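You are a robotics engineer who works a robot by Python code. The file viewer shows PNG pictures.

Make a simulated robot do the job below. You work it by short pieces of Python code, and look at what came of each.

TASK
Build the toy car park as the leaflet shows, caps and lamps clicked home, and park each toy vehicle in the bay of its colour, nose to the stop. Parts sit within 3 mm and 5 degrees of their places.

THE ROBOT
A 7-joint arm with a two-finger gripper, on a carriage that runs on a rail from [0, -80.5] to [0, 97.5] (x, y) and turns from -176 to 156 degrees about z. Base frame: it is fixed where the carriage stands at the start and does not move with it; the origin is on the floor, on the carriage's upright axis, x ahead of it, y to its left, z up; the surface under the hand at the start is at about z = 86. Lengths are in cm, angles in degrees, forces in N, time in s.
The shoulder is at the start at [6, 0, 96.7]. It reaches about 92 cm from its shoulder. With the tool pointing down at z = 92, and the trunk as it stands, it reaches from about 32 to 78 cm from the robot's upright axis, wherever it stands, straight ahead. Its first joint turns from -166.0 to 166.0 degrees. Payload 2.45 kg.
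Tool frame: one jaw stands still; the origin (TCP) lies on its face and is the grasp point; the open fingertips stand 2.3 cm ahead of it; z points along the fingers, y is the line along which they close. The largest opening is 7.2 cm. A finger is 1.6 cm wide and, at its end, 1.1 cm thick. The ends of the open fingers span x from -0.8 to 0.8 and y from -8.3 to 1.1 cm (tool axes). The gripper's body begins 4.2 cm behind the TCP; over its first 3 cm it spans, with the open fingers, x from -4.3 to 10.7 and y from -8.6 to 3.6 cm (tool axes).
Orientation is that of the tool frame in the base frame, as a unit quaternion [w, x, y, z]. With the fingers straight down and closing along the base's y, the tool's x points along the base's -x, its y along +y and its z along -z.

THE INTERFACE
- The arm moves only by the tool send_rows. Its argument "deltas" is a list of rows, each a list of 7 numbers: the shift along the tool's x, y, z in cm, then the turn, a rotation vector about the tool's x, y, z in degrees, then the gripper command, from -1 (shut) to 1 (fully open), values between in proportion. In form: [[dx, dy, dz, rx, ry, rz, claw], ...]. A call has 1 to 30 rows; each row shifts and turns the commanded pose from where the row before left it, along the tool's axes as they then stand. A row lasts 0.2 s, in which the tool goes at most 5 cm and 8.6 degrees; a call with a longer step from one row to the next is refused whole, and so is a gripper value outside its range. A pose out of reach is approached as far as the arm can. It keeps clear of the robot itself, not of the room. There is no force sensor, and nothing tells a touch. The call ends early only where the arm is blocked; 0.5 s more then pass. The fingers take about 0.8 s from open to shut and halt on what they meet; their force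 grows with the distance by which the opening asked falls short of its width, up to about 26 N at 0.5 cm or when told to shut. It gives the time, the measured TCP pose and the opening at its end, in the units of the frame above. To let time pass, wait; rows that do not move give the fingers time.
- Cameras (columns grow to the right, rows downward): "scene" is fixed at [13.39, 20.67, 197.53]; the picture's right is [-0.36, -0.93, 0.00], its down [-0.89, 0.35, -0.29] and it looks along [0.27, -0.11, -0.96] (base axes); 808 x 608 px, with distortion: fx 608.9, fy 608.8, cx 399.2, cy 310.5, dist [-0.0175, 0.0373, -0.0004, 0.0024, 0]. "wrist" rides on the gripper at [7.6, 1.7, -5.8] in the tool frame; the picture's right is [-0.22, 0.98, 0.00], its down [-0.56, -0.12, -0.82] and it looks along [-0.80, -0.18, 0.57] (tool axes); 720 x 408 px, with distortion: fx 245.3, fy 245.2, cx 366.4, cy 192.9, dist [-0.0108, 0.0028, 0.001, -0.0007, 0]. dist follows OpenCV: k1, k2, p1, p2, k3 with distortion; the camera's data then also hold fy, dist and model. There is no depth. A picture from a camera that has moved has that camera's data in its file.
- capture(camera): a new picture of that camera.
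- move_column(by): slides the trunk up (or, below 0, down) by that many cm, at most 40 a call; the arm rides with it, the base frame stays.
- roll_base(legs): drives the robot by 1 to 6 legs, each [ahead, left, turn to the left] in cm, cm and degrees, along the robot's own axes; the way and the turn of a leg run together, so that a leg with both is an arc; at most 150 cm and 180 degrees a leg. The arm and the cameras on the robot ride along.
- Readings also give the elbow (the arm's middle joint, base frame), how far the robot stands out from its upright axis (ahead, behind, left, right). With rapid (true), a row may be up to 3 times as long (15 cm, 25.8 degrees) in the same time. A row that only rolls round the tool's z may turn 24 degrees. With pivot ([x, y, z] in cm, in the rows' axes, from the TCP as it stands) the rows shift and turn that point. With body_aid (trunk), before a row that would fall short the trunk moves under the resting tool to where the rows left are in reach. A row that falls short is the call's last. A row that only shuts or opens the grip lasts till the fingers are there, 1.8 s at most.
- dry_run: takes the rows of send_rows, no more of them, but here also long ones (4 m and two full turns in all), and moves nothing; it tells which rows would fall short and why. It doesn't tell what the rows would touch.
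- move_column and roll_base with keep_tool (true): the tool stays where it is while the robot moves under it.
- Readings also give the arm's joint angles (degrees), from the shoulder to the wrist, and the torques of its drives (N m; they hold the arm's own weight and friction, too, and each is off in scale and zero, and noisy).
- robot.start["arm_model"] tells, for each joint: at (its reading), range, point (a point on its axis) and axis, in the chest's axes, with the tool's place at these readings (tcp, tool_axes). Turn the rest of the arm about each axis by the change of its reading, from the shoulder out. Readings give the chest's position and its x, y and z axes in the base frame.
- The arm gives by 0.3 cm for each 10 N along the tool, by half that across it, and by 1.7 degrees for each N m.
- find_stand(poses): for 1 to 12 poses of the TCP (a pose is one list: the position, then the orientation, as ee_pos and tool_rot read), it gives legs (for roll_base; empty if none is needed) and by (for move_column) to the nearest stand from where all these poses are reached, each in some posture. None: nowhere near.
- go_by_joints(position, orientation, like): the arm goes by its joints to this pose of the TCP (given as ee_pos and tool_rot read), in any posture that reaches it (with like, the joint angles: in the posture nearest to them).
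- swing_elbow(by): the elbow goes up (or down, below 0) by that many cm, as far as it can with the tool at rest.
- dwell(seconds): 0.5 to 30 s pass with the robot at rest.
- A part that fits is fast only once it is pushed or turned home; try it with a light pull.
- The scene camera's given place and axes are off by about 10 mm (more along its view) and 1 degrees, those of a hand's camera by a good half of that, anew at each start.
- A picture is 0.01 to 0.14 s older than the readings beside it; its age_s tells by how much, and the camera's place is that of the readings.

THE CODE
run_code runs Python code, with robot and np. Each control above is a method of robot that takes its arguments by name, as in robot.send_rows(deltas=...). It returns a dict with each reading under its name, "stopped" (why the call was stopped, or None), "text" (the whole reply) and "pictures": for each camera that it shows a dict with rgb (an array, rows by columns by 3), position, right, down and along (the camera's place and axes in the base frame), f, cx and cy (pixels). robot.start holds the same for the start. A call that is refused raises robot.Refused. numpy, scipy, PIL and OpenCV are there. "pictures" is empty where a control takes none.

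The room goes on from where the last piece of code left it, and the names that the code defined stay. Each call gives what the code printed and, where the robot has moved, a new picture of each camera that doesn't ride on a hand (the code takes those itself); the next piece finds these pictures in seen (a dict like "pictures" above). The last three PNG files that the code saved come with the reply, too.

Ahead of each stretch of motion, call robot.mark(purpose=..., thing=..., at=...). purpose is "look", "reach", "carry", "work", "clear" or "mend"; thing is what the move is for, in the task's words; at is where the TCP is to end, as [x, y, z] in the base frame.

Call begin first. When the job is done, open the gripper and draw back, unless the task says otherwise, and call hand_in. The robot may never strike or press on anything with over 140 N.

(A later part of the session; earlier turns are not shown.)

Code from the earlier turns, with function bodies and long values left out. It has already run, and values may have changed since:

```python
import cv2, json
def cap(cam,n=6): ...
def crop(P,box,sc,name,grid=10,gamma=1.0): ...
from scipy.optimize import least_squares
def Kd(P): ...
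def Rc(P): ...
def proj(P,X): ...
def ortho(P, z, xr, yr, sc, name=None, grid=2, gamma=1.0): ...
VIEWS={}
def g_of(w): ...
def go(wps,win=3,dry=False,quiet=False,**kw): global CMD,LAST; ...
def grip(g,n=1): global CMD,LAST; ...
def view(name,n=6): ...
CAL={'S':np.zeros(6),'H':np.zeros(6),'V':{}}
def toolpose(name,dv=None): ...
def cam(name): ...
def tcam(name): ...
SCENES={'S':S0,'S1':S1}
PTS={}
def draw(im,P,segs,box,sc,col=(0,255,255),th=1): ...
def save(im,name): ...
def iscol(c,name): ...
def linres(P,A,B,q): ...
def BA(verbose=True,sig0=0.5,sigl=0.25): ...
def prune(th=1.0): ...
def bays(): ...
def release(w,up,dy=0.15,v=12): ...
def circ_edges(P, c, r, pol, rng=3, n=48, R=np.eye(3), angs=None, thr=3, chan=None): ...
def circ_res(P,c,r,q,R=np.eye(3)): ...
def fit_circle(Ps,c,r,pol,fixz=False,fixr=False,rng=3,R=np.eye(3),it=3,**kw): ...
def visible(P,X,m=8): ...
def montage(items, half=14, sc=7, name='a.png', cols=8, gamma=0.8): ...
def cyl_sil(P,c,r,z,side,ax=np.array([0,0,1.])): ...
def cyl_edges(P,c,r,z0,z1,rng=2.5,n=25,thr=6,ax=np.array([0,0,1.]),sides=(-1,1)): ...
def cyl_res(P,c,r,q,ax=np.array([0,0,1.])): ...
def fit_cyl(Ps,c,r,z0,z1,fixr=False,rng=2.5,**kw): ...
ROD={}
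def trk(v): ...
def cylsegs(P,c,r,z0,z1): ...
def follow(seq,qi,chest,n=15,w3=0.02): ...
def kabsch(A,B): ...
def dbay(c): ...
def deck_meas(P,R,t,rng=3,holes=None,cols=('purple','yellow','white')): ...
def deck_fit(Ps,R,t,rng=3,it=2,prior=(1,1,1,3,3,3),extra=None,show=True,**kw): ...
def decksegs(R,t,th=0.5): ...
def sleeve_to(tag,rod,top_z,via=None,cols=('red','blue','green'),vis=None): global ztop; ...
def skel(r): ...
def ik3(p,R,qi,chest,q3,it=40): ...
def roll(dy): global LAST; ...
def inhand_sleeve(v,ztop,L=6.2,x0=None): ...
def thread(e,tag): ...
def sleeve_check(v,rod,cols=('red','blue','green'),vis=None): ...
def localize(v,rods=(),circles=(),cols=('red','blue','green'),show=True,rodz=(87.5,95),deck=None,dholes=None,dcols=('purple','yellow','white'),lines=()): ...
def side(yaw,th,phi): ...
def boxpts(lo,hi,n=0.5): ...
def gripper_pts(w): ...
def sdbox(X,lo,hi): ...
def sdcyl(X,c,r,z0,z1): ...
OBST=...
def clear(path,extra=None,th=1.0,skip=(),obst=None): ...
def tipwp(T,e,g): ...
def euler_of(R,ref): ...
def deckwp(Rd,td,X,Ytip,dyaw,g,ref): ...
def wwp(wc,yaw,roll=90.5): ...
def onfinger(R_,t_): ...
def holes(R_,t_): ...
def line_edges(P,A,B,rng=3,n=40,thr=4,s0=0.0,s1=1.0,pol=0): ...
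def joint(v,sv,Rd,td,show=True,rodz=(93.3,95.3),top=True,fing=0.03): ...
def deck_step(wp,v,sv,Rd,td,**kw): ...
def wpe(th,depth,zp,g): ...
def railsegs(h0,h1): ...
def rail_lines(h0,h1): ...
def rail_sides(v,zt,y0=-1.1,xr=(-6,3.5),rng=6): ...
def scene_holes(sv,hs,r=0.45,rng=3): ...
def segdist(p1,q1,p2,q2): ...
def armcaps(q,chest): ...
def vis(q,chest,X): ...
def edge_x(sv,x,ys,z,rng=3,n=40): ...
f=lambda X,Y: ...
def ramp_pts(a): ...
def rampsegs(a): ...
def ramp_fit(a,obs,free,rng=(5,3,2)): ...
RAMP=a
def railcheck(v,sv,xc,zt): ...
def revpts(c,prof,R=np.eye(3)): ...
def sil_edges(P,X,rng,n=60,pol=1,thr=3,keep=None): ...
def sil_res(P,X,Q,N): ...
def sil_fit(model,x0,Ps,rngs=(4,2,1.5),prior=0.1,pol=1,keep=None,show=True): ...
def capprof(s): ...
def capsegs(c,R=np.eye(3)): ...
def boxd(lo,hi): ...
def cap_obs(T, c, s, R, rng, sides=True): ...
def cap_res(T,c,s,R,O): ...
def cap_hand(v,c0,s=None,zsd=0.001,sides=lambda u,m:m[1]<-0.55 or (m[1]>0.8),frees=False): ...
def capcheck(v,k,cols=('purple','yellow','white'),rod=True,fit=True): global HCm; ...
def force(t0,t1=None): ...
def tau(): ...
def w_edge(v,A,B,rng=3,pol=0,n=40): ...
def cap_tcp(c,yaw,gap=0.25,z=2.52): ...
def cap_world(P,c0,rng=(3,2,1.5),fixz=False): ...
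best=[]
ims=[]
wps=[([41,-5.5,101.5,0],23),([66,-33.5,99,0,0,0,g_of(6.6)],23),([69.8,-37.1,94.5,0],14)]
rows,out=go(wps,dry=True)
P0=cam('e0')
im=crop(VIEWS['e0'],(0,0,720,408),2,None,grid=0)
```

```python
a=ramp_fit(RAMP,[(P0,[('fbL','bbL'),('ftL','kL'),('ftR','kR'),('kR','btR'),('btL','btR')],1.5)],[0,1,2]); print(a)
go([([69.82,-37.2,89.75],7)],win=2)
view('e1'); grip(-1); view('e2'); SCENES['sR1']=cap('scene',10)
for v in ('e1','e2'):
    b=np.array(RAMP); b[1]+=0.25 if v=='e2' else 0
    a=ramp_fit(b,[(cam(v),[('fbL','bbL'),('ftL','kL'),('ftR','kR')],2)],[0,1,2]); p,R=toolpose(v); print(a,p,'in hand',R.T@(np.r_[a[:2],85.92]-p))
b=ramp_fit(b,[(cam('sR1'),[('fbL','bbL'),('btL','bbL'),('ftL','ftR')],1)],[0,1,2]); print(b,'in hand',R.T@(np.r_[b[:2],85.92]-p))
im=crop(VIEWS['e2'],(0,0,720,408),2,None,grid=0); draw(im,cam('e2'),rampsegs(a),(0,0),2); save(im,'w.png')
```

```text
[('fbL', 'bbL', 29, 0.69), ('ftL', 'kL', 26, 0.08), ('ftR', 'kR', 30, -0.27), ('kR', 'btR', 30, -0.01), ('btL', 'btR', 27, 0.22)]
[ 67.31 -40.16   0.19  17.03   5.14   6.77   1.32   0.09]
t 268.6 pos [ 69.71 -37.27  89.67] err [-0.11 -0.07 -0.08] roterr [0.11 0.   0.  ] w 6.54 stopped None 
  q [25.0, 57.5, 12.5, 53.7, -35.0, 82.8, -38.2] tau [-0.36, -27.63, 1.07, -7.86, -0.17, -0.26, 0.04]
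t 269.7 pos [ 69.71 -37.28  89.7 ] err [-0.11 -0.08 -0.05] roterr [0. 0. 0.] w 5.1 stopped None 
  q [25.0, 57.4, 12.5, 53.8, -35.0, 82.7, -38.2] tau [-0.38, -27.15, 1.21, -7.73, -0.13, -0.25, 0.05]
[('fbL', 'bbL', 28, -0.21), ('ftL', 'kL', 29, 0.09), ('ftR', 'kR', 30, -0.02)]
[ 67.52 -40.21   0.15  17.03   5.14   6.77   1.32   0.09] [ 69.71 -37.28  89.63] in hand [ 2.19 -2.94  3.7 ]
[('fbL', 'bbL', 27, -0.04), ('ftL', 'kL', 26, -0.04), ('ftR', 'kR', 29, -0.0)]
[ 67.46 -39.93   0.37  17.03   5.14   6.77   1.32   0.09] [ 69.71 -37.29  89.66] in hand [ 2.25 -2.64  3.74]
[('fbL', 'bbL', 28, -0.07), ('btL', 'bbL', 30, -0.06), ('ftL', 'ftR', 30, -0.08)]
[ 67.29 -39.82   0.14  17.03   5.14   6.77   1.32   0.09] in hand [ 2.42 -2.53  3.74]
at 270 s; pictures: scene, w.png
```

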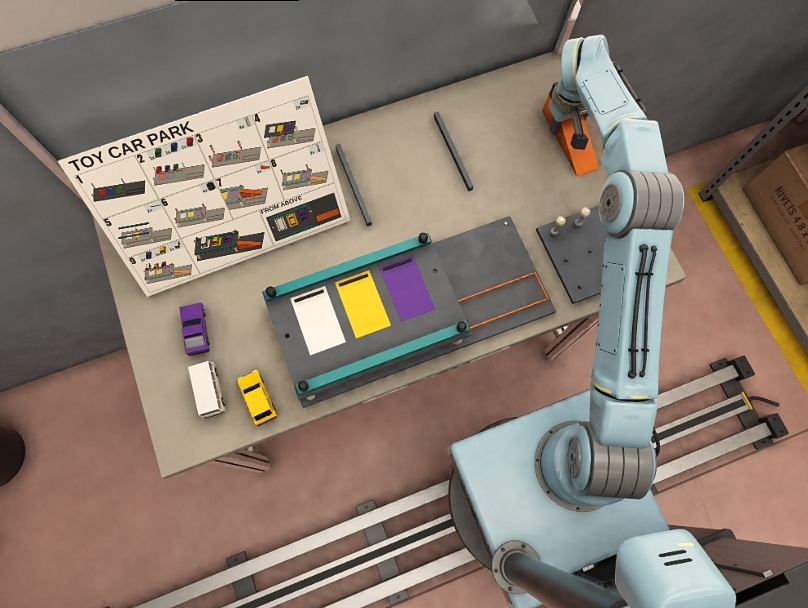

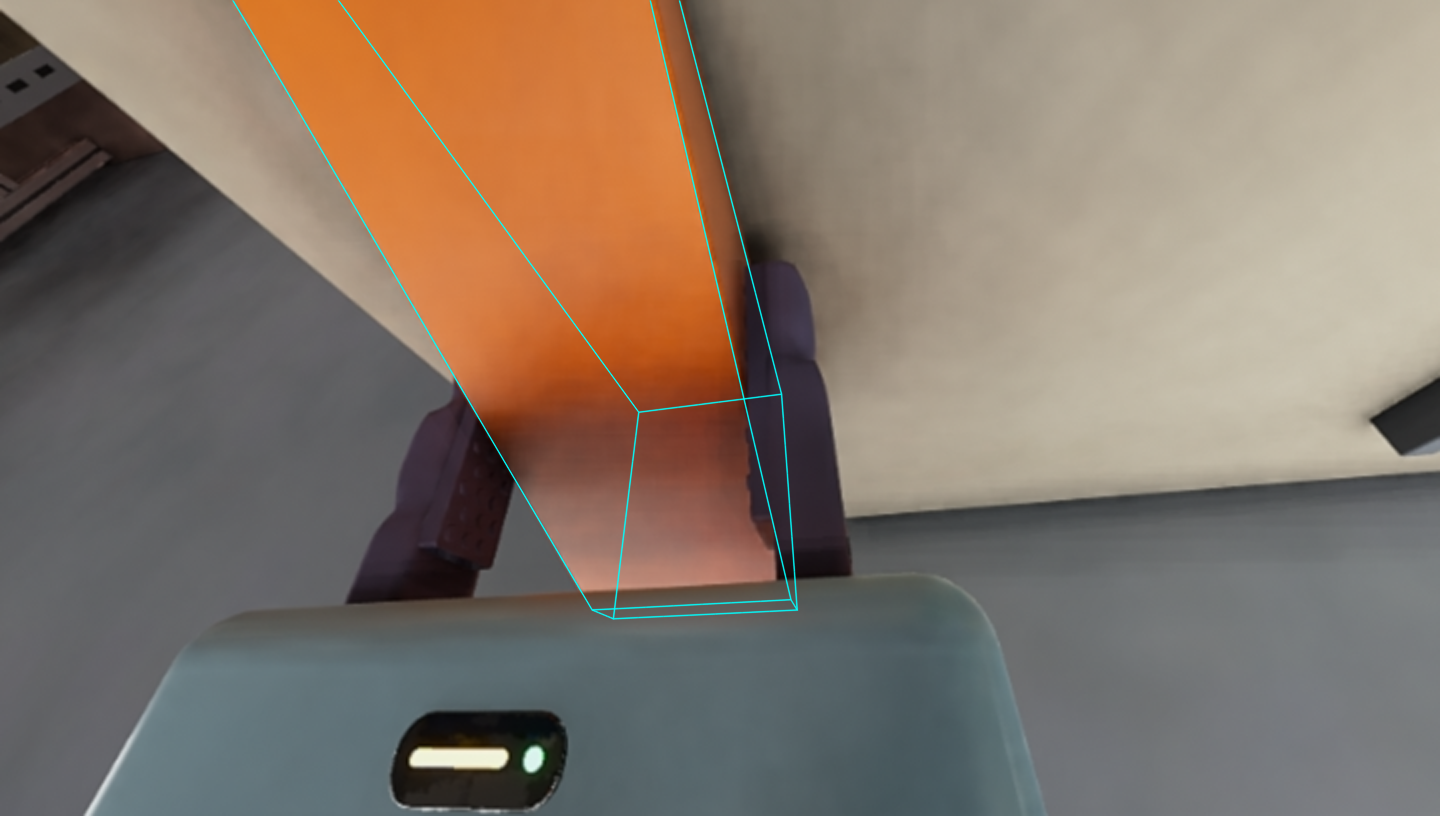

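```python
HR=np.array([2.40,-2.56,3.76])
xs=np.linspace(-8.5,8.5,18); RP=[]
for x in xs:
    h=min(6.8,0.1+(x+8.5)*0.427)
    for y in (-2.6,0,2.6):
        for z in (0,h/2,h): RP.append([HR[0]-x,HR[1]+y,HR[2]-z])
RAMPP={'ramp':np.array(RP)}
OB2={k:v for k,v in OBST.items() if k!='ramp'}
robot.mark(purpose='carry',thing='orange ramp into its frame',at=[36.97,-8.85,90.48])
wps=[([None,None,93.5],12),([66,-32,99.2,12],18,40),([46,-15,99.8,72],22,40),([37.6,-10.0,96,90],16,40),([36.95,-8.78,91.6,90.15],9,20)]
rows,out=go(wps,dry=True); clear(out[3:],RAMPP,th=1.5,obst=OB2)
go(wps); T0=tau()
SCENES['sR2']=cap('scene',10); view('e3')
save(cv2.resize(VIEWS['e3']['rgb'],None,fx=2,fy=2,interpolation=cv2.INTER_CUBIC),'w.png')
```

```text
20 rows every row is in reach
{('ramp', 'deck'): (np.float64(0.93), 14), ('ramp', 'frame'): (np.float64(0.72), 16), ('ramp', 'railN'): (np.float64(0.99), 16), ('ramp', 'plate'): (np.float64(1.12), 16), ('ramp', 'capH'): (np.float64(1.39), 16)}
t 274.1 pos [36.77 -8.93 91.65] err [-0.18 -0.15  0.05] roterr [ 0.32  0.16 -0.23] w 5.1 stopped None 
  q [27.7, 14.5, 42.0, 138.5, -27.4, 37.1, -70.8] tau [-0.97, -10.68, 1.43, -5.4, -0.09, -0.23, 0.02]
at 274 s; pictures: scene, w.png
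```

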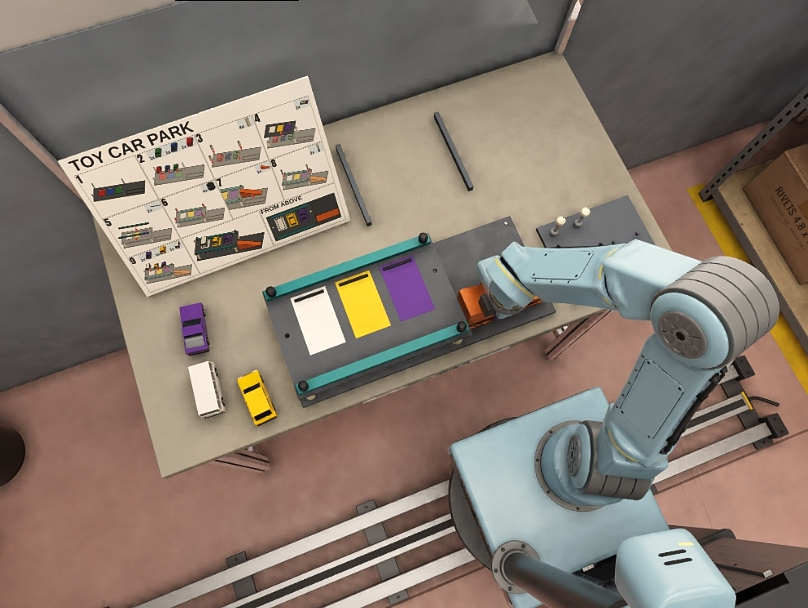

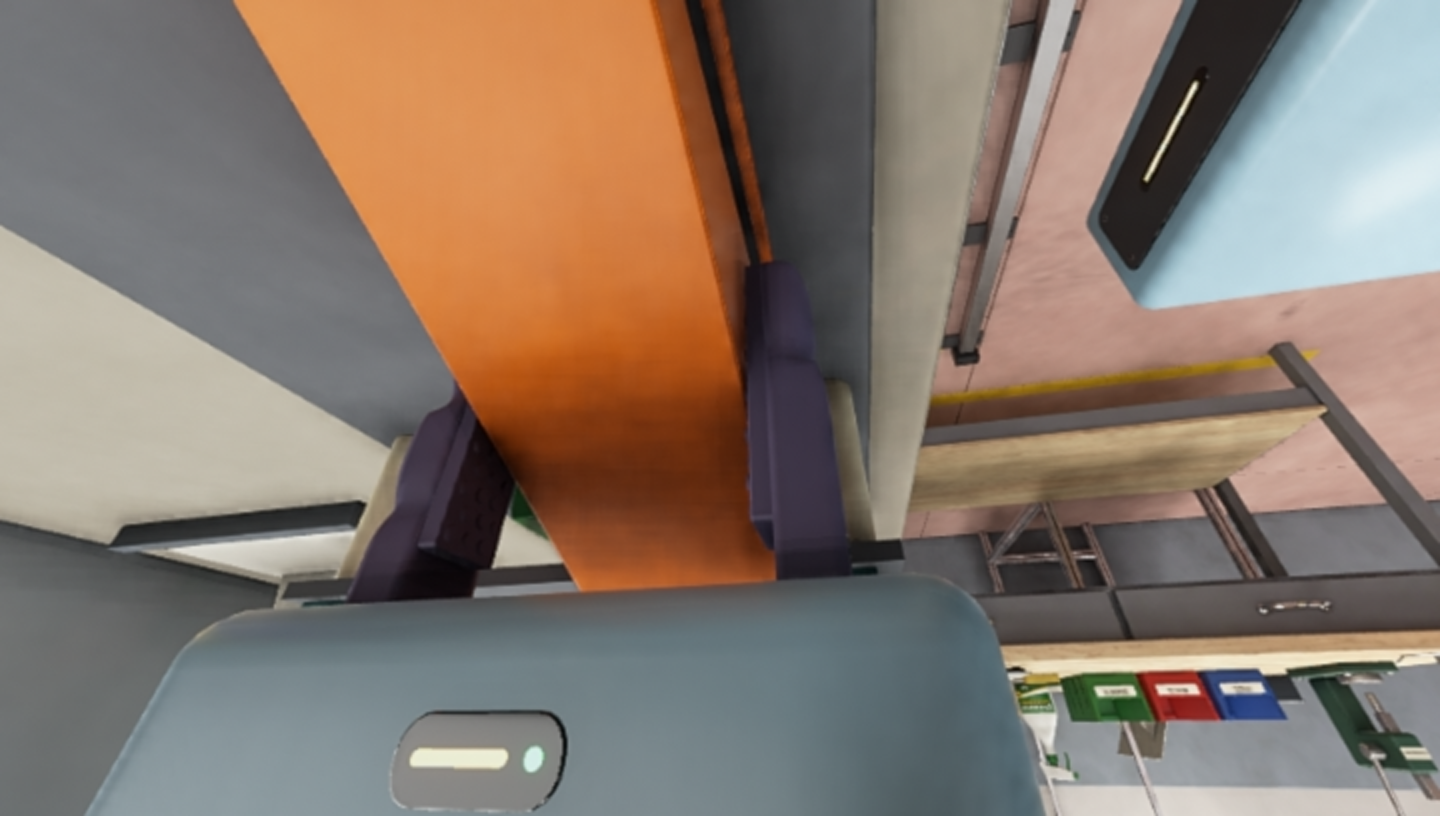

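```python
def rampcheck(v,sv,show=True):
    p,R=toolpose(v); c=p+R@HR; print('prior TCP',p,'ramp base',c)
    a=np.r_[c[0],c[1],90.1,17.03,5.16,6.77,1.32,0.09,c[2]]
    P=cam(sv); box=(450,275,560,335); im=crop(P,box,12,None,grid=0); im2=im.copy()
    b=ramp_fit(a,[(P,[('btL','btR'),('kL','btL'),('kR','btR')],0.5)],[0,1],rng=(4,3,3)); print('scene high end',b[:3])
    draw(im,P,rampsegs(b),box,12); save(np.vstack([im,im2]),'c.png')
    # wrist: ramp's bottom edge and ridge, in tool frame
    T=tcam(v)
    def tl(y,z,xr,rng=3,pol=0):
        q=line_edges(T,np.array([xr[1],y,z]),np.array([xr[0],y,z]),rng=rng,n=60,pol=pol)
        K,_=Kd(T); r_=np.c_[(q-[K[0,2],K[1,2]])/[K[0,0],K[1,1]],np.ones(len(q))]@Rc(T).T; X=T['position']+r_*((z-T['position'][2])/r_[:,2])[:,None]
        s=least_squares(lambda a:(a[0]+a[1]*X[:,0]-X[:,1])/0.02,[y,0],loss='cauchy').x; return round(s[0],3),round(np.degrees(s[1]),2),len(X)
    zr=p[2]-87.1; yr=p[0]-36.85
    print('ramp bottom edge',tl(0.0,HR[2],(-1.5,4.5)),'ridge inner top',tl(yr,zr,(-1.5,4.5),2.5),'ridge outer',tl(yr+0.32,zr,(-1.5,4.5),2.5),'plate edge',tl(p[0]-33.9,p[2]-86.72,(-6,4)))
    im=crop(VIEWS[v],(310,0,400,150),7,None,grid=0,gamma=0.7); save(im,'w.png'); return b
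b=rampcheck('e3','sR2')
```

```text
prior TCP [36.9  -8.85 91.61] ramp base [ 39.44 -11.23  87.83]
[('btL', 'btR', 30, 0.01), ('kL', 'btL', 30, 0.0), ('kR', 'btR', 30, 0.07)]
scene high end [ 39.64 -11.49  90.1 ]
ramp bottom edge (np.float64(0.002), np.float64(-0.22), 57) ridge inner top (np.float64(0.341), np.float64(10.27), 3) ridge outer (np.float64(0.369), np.float64(1.72), 14) plate edge (np.float64(3.115), np.float64(-0.24), 38)
at 274 s; pictures: c.png, w.png
```

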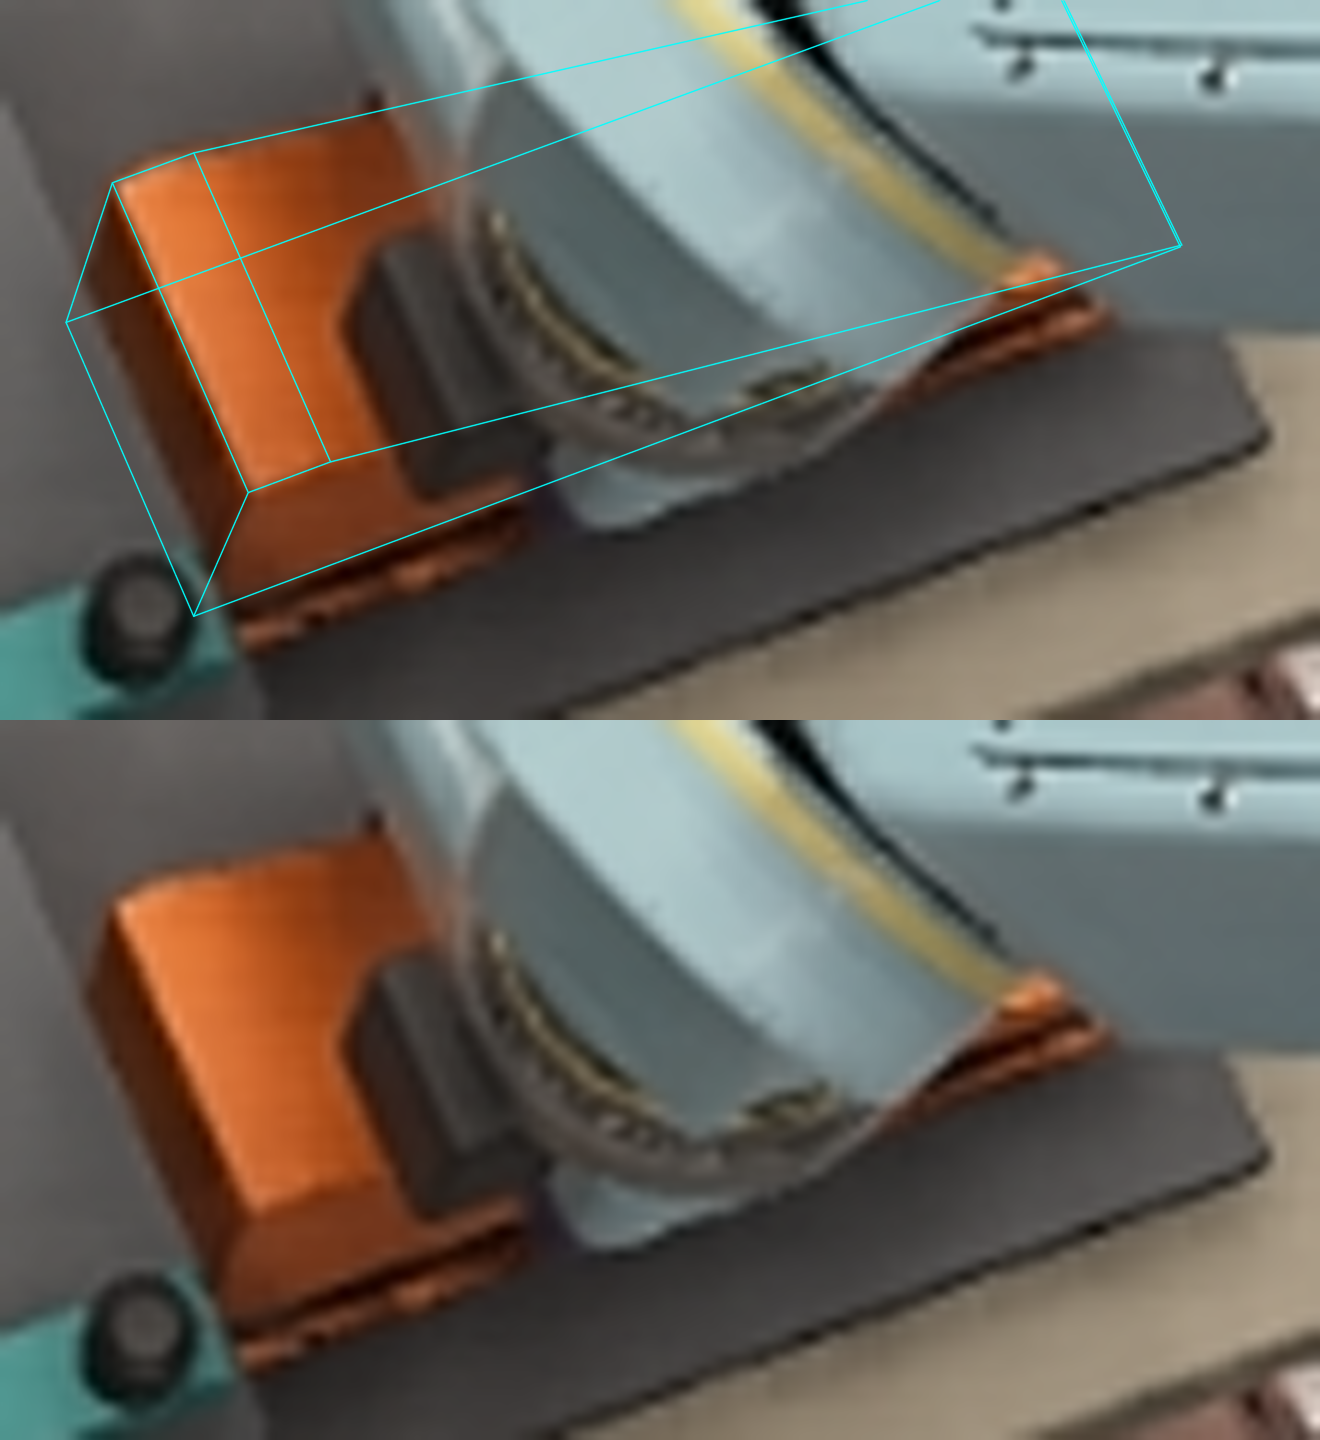

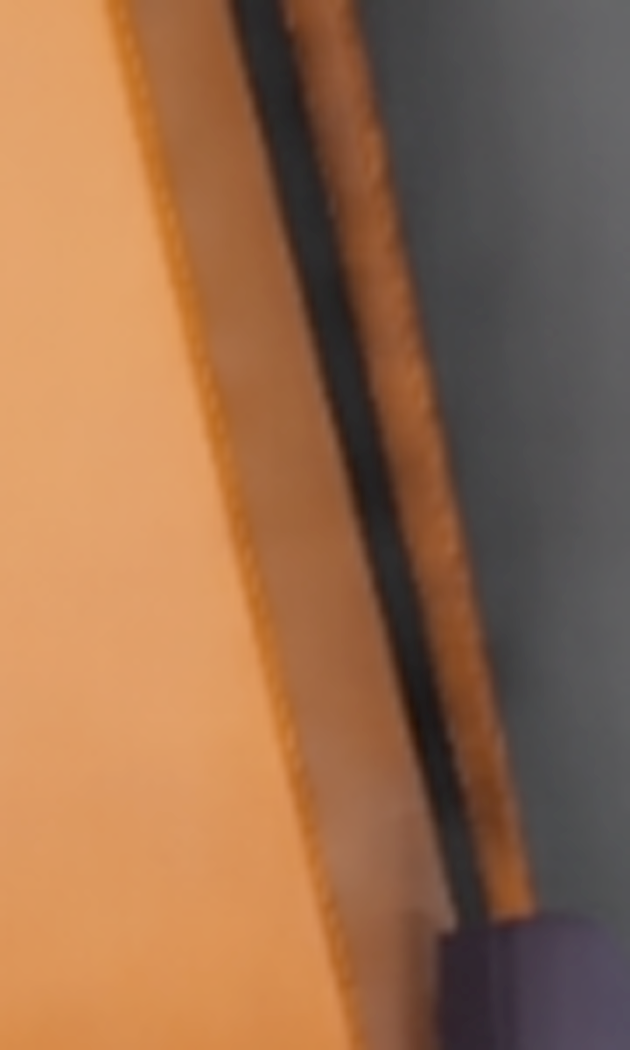

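```python
def tl(v,y,z,xr,rng=3,pol=0):
    T=tcam(v); q=line_edges(T,np.array([xr[1],y,z]),np.array([xr[0],y,z]),rng=rng,n=60,pol=pol)
    K,_=Kd(T); r_=np.c_[(q-[K[0,2],K[1,2]])/[K[0,0],K[1,1]],np.ones(len(q))]@Rc(T).T; X=T['position']+r_*((z-T['position'][2])/r_[:,2])[:,None]
    s=least_squares(lambda a:(a[0]+a[1]*X[:,0]-X[:,1])/0.02,[y,0],loss='cauchy').x; return float(round(s[0],3)),float(round(np.degrees(s[1]),2)),len(X)
print('ridge inner',tl('e3',0.2,4.52,(-1.0,4.5),2.5),'outer bottom',tl('e3',0.5,4.9,(-1.0,4.5),2.5))
for v in ('e2','e3'):
    T=tcam(v); out=[]
    A=np.array([HR[0]+8.5,-5.15,HR[2]-0.1]);B=np.array([HR[0]-7.2,-5.15,HR[2]-6.77])
    q=line_edges(T,A,B,rng=4,n=60,s0=0.38,s1=0.65); c=np.polyfit(q[:,1],q[:,0],1); print(v,'left edge px at rows 20,180',np.polyval(c,[20,180]).round(2),len(q), 'bottom',tl(v,0,HR[2],(-1,4.5)))
def edge_pl(sv,A,B,ax,rng=2,n=30,pol=0):
    # intersect edge rays with the horizontal plane through A
    P=cam(sv); A=np.array(A,float);B=np.array(B,float); q=line_edges(P,A,B,rng=rng,n=n,pol=pol)
    K,_=Kd(P); r_=np.c_[(q-[K[0,2],K[1,2]])/[K[0,0],K[1,1]],np.ones(len(q))]@Rc(P).T
    X=P['position']+r_*((A[2]-P['position'][2])/r_[:,2])[:,None]; return float(np.median(X[:,ax]).round(3)),len(X)
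print('deck edge y',edge_pl('sR1',(38,-2.2,93.52),(42,-2.2,93.52),1),edge_pl('sR2',(38,-2.2,93.52),(42,-2.2,93.52),1,rng=1.5))
print('near ridge edges',edge_pl('sR1',(36.85,-5,87.1),(36.85,-18,87.1),0,1.2),edge_pl('sR1',(36.5,-5,86.75),(36.5,-18,86.75),0,1.2),'far',edge_pl('sR1',(42.55,-5,87.1),(42.55,-18,87.1),0,1.2),edge_pl('sR1',(42.2,-5,86.75),(42.2,-18,86.75),0,1.2))
P=cam('sR2'); pts=ramp_pts(b)
for i,j,s0,s1 in (('btR','bbR',0.1,0.65),('ftR','kR',0.82,0.98),('fbL','bbL',0.72,0.92),('btL','bbL',0.1,0.7),('btL','btR',.1,.9),('ftL','kL',0.9,0.99)):
    q=line_edges(P,pts[i],pts[j],rng=2,n=20,s0=s0,s1=s1); r0=np.median(linres(P,pts[i],pts[j],q))
    J=[(np.median(linres(P,pts[i]+d,pts[j]+d,q))-r0)/0.1 for d in np.eye(3)*0.1]
    print(i,j,len(q),round(r0,2),np.round(J,1))
```

```text
ridge inner (0.17, -0.15, 60) outer bottom (0.46, -0.43, 60)
e2 left edge px at rows 20,180 [127.5  221.69] 59 bottom (-0.02, -1.03, 56)
e3 left edge px at rows 20,180 [126.99 221.46] 60 bottom (0.001, -0.19, 57)
deck edge y (-2.209, 30) (-2.229, 30)
near ridge edges (36.856, 28) (36.603, 30) far (42.577, 25) (42.322, 30)
btR bbR 17 -0.26 [-3.5 -4.2  0. ]
ftR kR 20 -0.25 [-5.3  0.7 -1.6]
fbL bbL 14 -0.25 [-5.2 -0.  -1.1]
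btL bbL 19 -0.09 [-4.  -3.9 -0. ]
btL btR 20 0.02 [-0.   5.5 -1.3]
ftL kL 15 -0.22 [-5.4  0.6 -1.4]
at 274 s; pictures: none, as the robot has not moved
```

```python
for sv in ('sR1','sC5','S'):
    print(sv,'low ridge inner bottom',edge_pl(sv,(37.3,-19.8,86.72),(41.8,-19.8,86.72),1,1.3),'outer top(z86.9)',edge_pl(sv,(37.3,-20.15,86.9),(41.8,-20.15,86.9),1,1.3))
for sv in ('S','S5','S8','S10'):
    try: print(sv,'high ridge outer bottom',edge_pl(sv,(38,-2.35,86.72),(41.8,-2.35,86.72),1,1.3),'inner top',edge_pl(sv,(38,-2.65,87.1),(41.8,-2.65,87.1),1,1.3))
    except Exception as e: print(sv,e)
go([([36.91,-8.56,91.05],2,10,0.5)],win=2); force(T0)
SCENES['sR3']=cap('scene',10); view('e4')
b=rampcheck('e4','sR3'); print('ridge inner',tl('e4',0.1,toolpose('e4')[0][2]-87.1,(-1.0,4.5),2.0,pol=0))
```

```text
sR1 low ridge inner bottom (-19.914, 30) outer top(z86.9) (-20.122, 3)
sC5 low ridge inner bottom (-19.907, 30) outer top(z86.9) (-20.16, 1)
S low ridge inner bottom (-19.903, 30) outer top(z86.9) (-20.167, 17)
S high ridge outer bottom (-2.457, 30) inner top (-2.693, 3)
S5 high ridge outer bottom (-2.45, 30) inner top (-2.71, 8)
S8 high ridge outer bottom (-2.46, 30) inner top (-2.71, 10)
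S10 high ridge outer bottom (-2.456, 30) inner top (-2.715, 9)
t 275.1 pos [36.73 -8.75 91.27] err [-0.18 -0.19  0.22] roterr [ 0.24  0.08 -0.23] w 5.1 stopped None 
  q [26.4, 15.3, 41.3, 138.8, -28.4, 36.0, -68.9] tau [-0.95, -10.53, 1.03, -5.19, -0.17, -0.29, 0.06]
force on hand [-0.5  0.6  1.6] Fz only 1.2 dtau [ 0.02  0.15 -0.4   0.21 -0.08 -0.06  0.04]
prior TCP [36.88 -8.63 91.18] ramp base [ 39.43 -11.01  87.41]
[('btL', 'btR', 30, -0.0), ('kL', 'btL', 30, 0.1), ('kR', 'btR', 30, -0.12)]
scene high end [ 39.56 -11.24  90.1 ]
ramp bottom edge (np.float64(-0.001), np.float64(-0.19), 57) ridge inner top (np.float64(-0.047), np.float64(-0.14), 43) ridge outer (np.float64(0.444), np.float64(-0.41), 60) plate edge (np.float64(3.094), np.float64(-0.07), 50)
ridge inner (0.111, -0.11, 56)
at 275 s; pictures: scene, c.png, w.png
```

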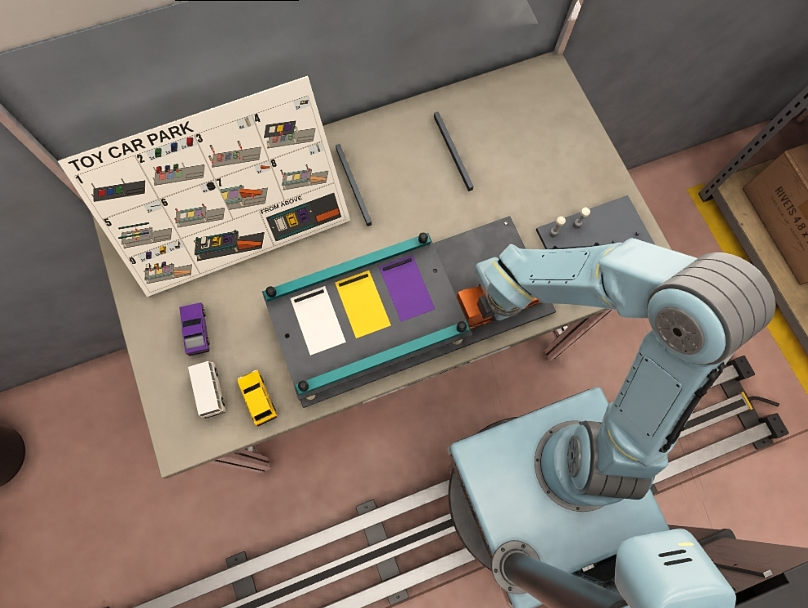

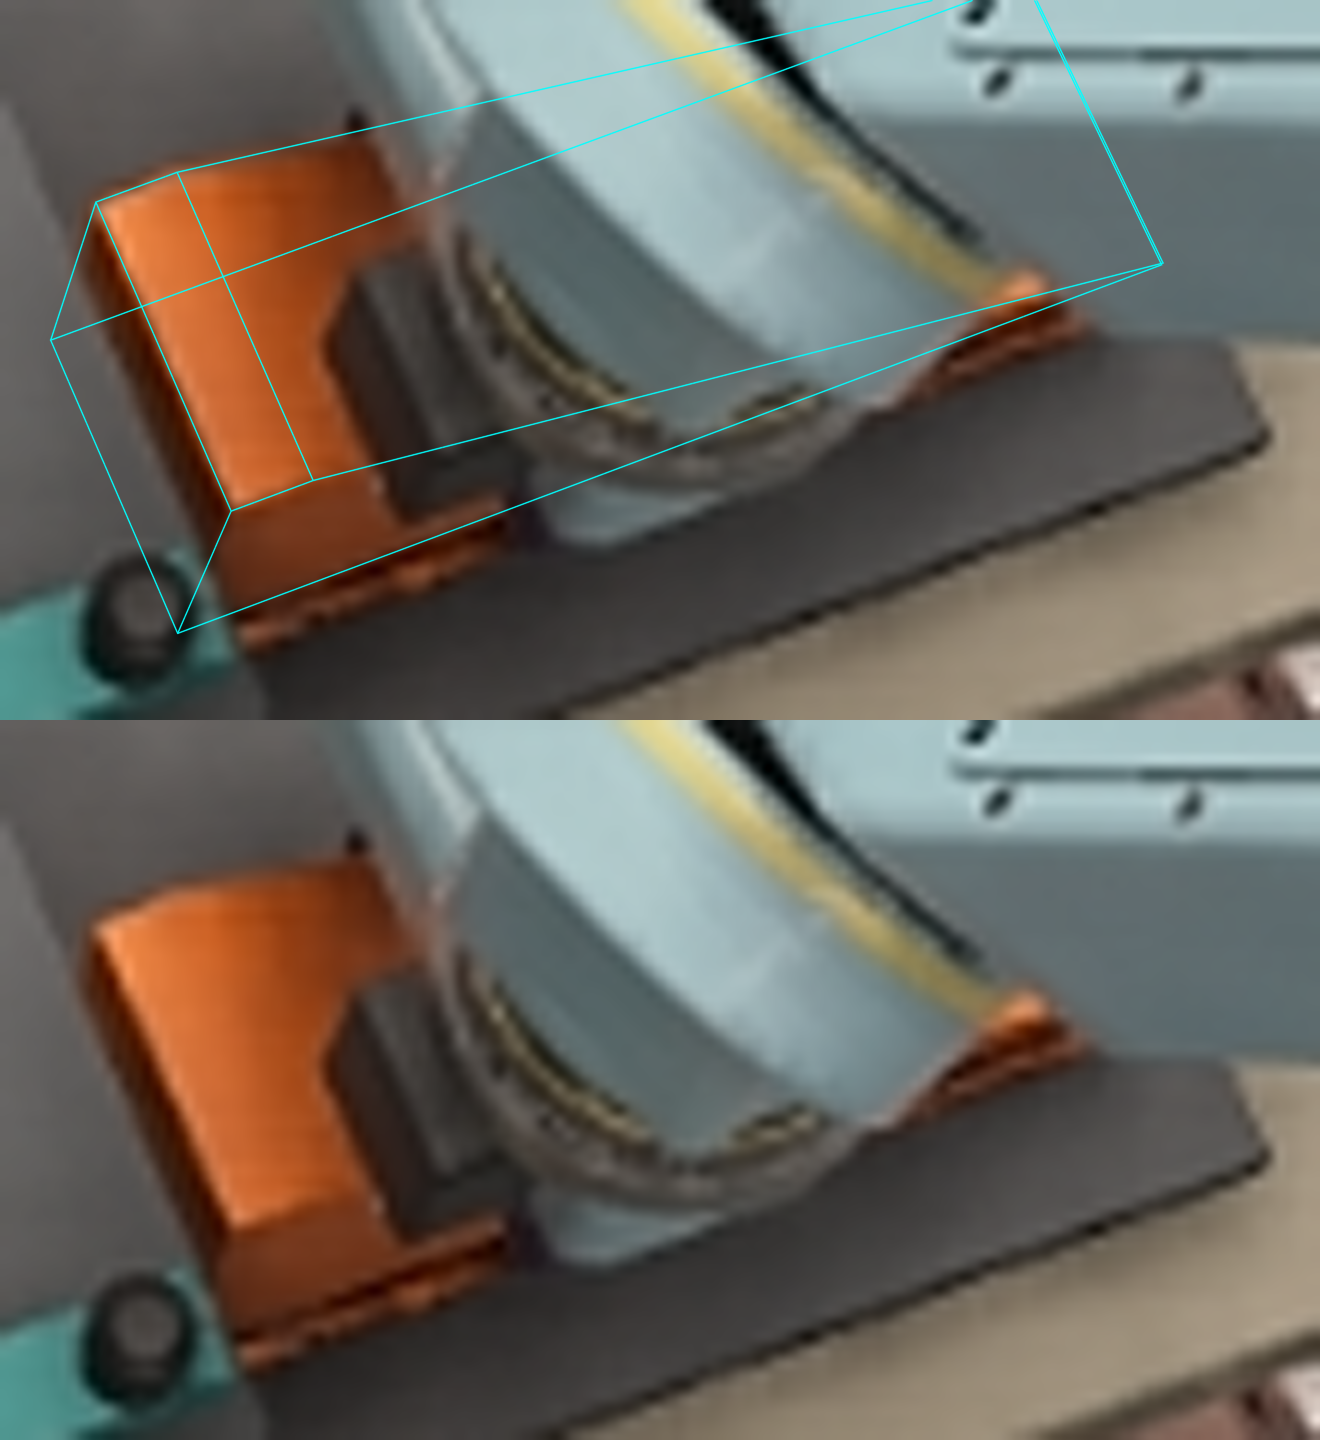

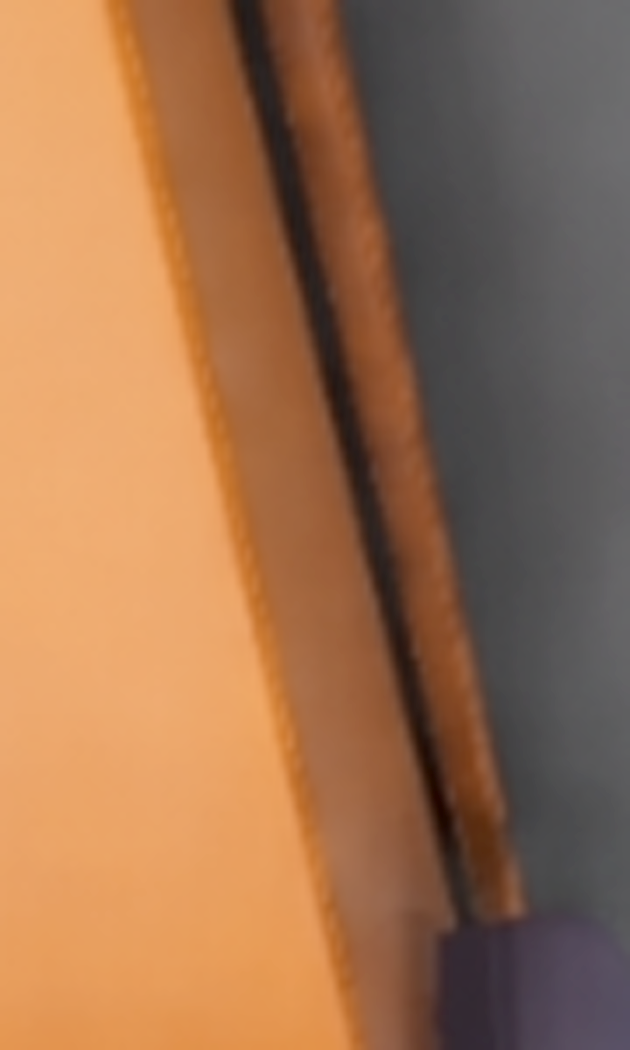

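```python
go([([36.90,-8.61,90.9],1.5),([None,None,90.36],1.5)],win=2); force(T0)
SCENES['sR4']=cap('scene',10); view('e5')
b=rampcheck('e5','sR4')
print(tl('e5',3.1,3.76,(-6,4)))
```

```text
t 276.1 pos [36.81 -8.73 90.49] err [-0.09 -0.12  0.13] roterr [ 0.    0.   -0.31] w 5.1 stopped None 
  q [25.1, 16.1, 40.0, 139.3, -29.8, 34.7, -66.7] tau [0.02, -10.43, 1.79, -4.53, 0.12, -0.35, -0.14]
force on hand [ 0.2 -1.   2.7] Fz only 2.6 dtau [ 0.99  0.25  0.36  0.87  0.21 -0.12 -0.16]
prior TCP [36.84 -8.69 90.49] ramp base [ 39.39 -11.09  86.72]
[('btL', 'btR', 30, 0.02), ('kL', 'btL', 30, 0.17), ('kR', 'btR', 30, -0.15)]
scene high end [ 39.54 -11.29  90.1 ]
ramp bottom edge (np.float64(-0.02), np.float64(-0.12), 57) ridge inner top (np.float64(0.032), np.float64(-0.12), 53) ridge outer (np.float64(0.339), np.float64(0.71), 13) plate edge (np.float64(3.059), np.float64(-0.34), 25)
(3.064, -0.3, 60)
at 276 s; pictures: scene, c.png, w.png
```

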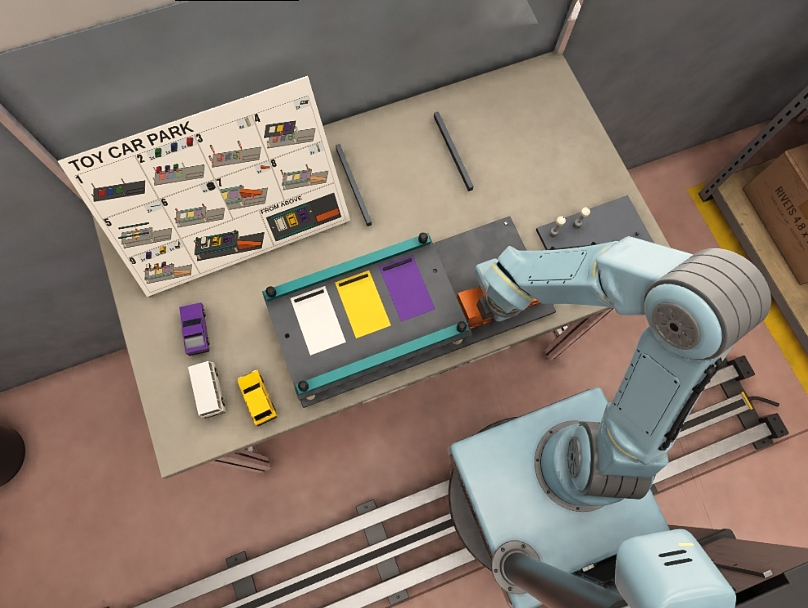

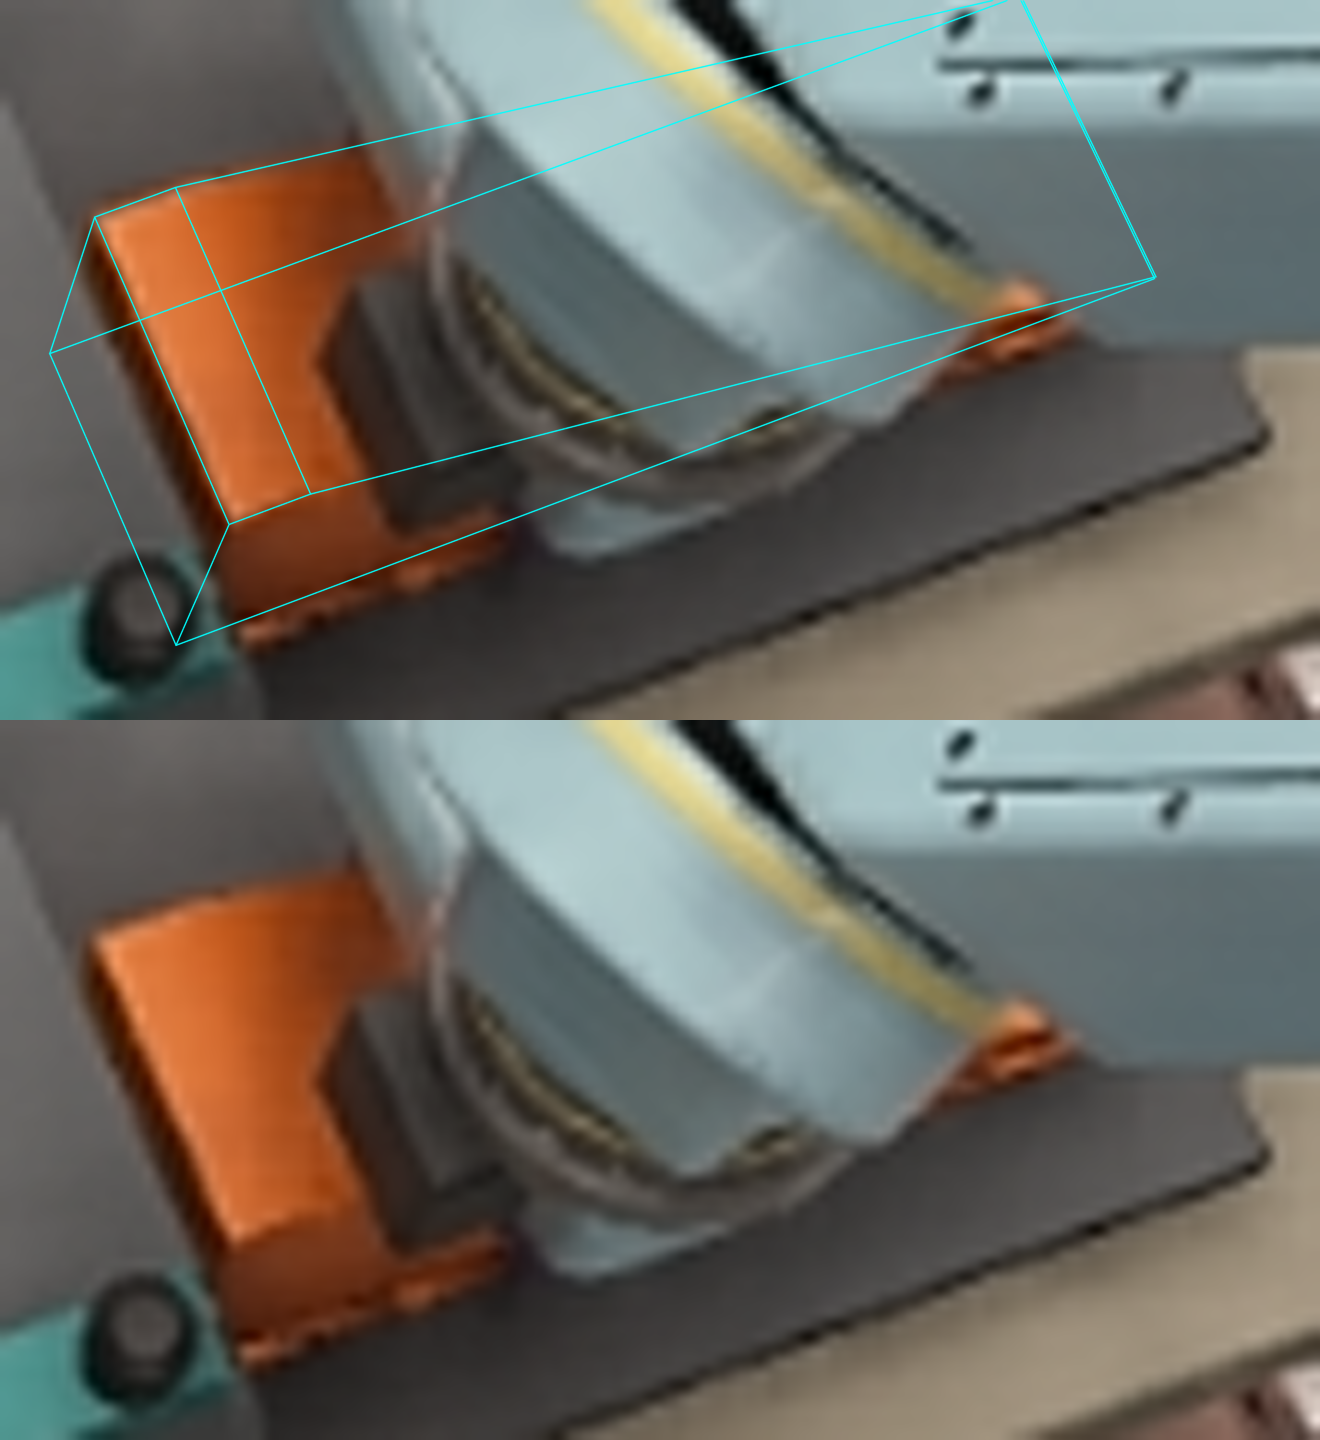

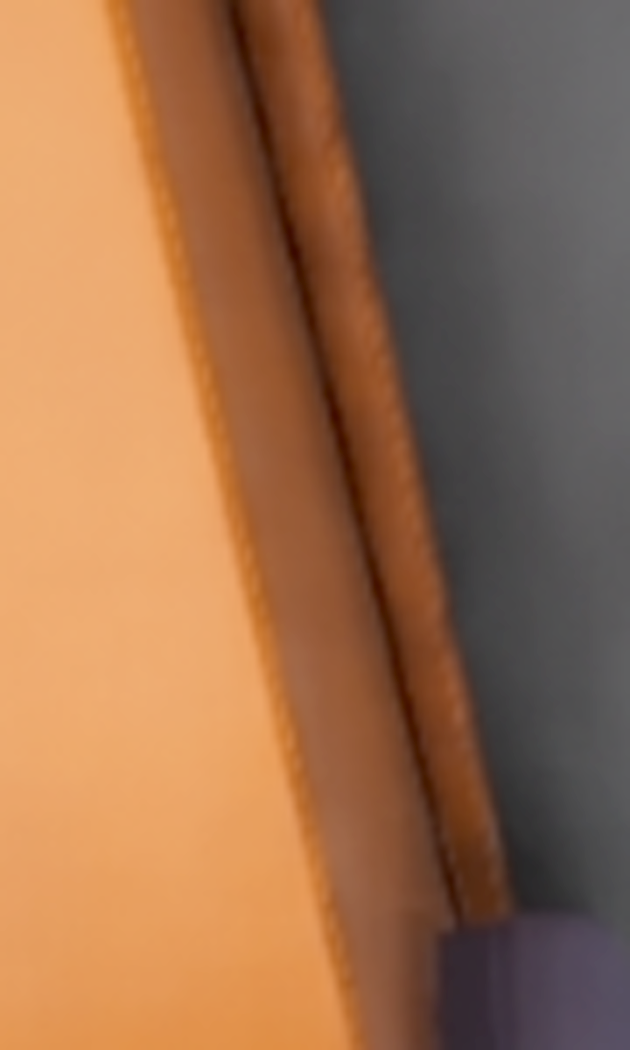

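```python
LAMP={'A':np.array([48.62,-26.70]),'B':np.array([48.66,-31.90])}
best=[]
for v in VIEWS:
    try: Pv=cam(v)
    except Exception: continue
    for k,c in LAMP.items():
        c=np.r_[c,92.3]; u=proj(Pv,c); d=np.linalg.norm(Pv['position']-c); cz=(c-Pv['position'])@Pv['along']
        if 15<u[0]<705 and 15<u[1]<(275 if 60<u[0]<520 else 390) and cz/d>0.5 and d<32: best.append((float(round(d,1)),v,k,u.round().tolist()))
best.sort(key=lambda x:x[0]); print(best)
ims=[]
for d,v,k,u in best[:8]:
    Pv=cam(v); u=proj(Pv,np.r_[LAMP[k],90.5]).astype(int); x0=int(np.clip(u[0]-65,0,590)); y0=int(np.clip(u[1]-65,0,278)); box=(x0,y0,x0+130,y0+130); im=crop(Pv,box,3,None,grid=0); cv2.putText(im,v+k,(5,20),0,0.7,(255,255,0),2); ims.append(im)
while len(ims)<8: ims.append(ims[0]*0)
save(np.vstack([np.hstack(ims[:4]),np.hstack(ims[4:])]),'w.png')
# front view of lamps: rectify onto the vertical plane through both lamps
def vplane(P,x,yr,zr,sc):
    ys=yr[1]-(np.arange(int((yr[1]-yr[0])*sc))+.5)/sc; zs=zr[1]-(np.arange(int((zr[1]-zr[0])*sc))+.5)/sc
    Y,Z=np.meshgrid(ys,zs); uv=proj(P,np.stack([np.full_like(Y,x),Y,Z],-1)).astype(np.float32); im=cv2.remap(P['rgb'],uv[...,0],uv[...,1],cv2.INTER_CUBIC)
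    for z in np.arange(np.ceil(zr[0]),zr[1]):
        v=int((zr[1]-z)*sc); cv2.line(im,(0,v),(10,v),(255,255,0),1); cv2.putText(im,'%g'%z,(12,v+4),0,0.45,(255,255,0),1)
    for y in np.arange(np.ceil(yr[0]),yr[1]):
        u=int((yr[1]-y)*sc); cv2.line(im,(u,0),(u,10),(255,255,0),1); cv2.putText(im,'%g'%y,(u-10,24),0,0.45,(255,255,0),1)
    return im
save(vplane(cam('q0'),48.64,(-34,-24.5),(86,94),100),'c.png')
```

```text
[(5.3, 'd3', 'A', [359.0, 79.0]), (6.0, 'd2', 'A', [144.0, 143.0]), (8.3, 'd1', 'A', [193.0, 67.0]), (17.9, 'u2', 'B', [614.0, 228.0]), (17.9, 'k1', 'A', [562.0, 302.0]), (17.9, 'k2', 'A', [562.0, 302.0]), (18.1, 'k0', 'A', [549.0, 270.0]), (19.5, 'u0', 'B', [574.0, 174.0]), (21.3, 't0', 'A', [335.0, 242.0]), (22.6, 'u0', 'A', [675.0, 161.0]), (23.5, 't0', 'B', [279.0, 247.0]), (25.3, 'q0', 'B', [546.0, 335.0]), (25.3, 'q1', 'B', [545.0, 335.0]), (27.5, 'q0', 'A', [625.0, 333.0]), (27.5, 'q1', 'A', [624.0, 333.0]), (31.6, 's1', 'A', [54.0, 280.0]), (31.6, 's2', 'A', [55.0, 279.0])]
at 276 s; pictures: w.png, c.png
```

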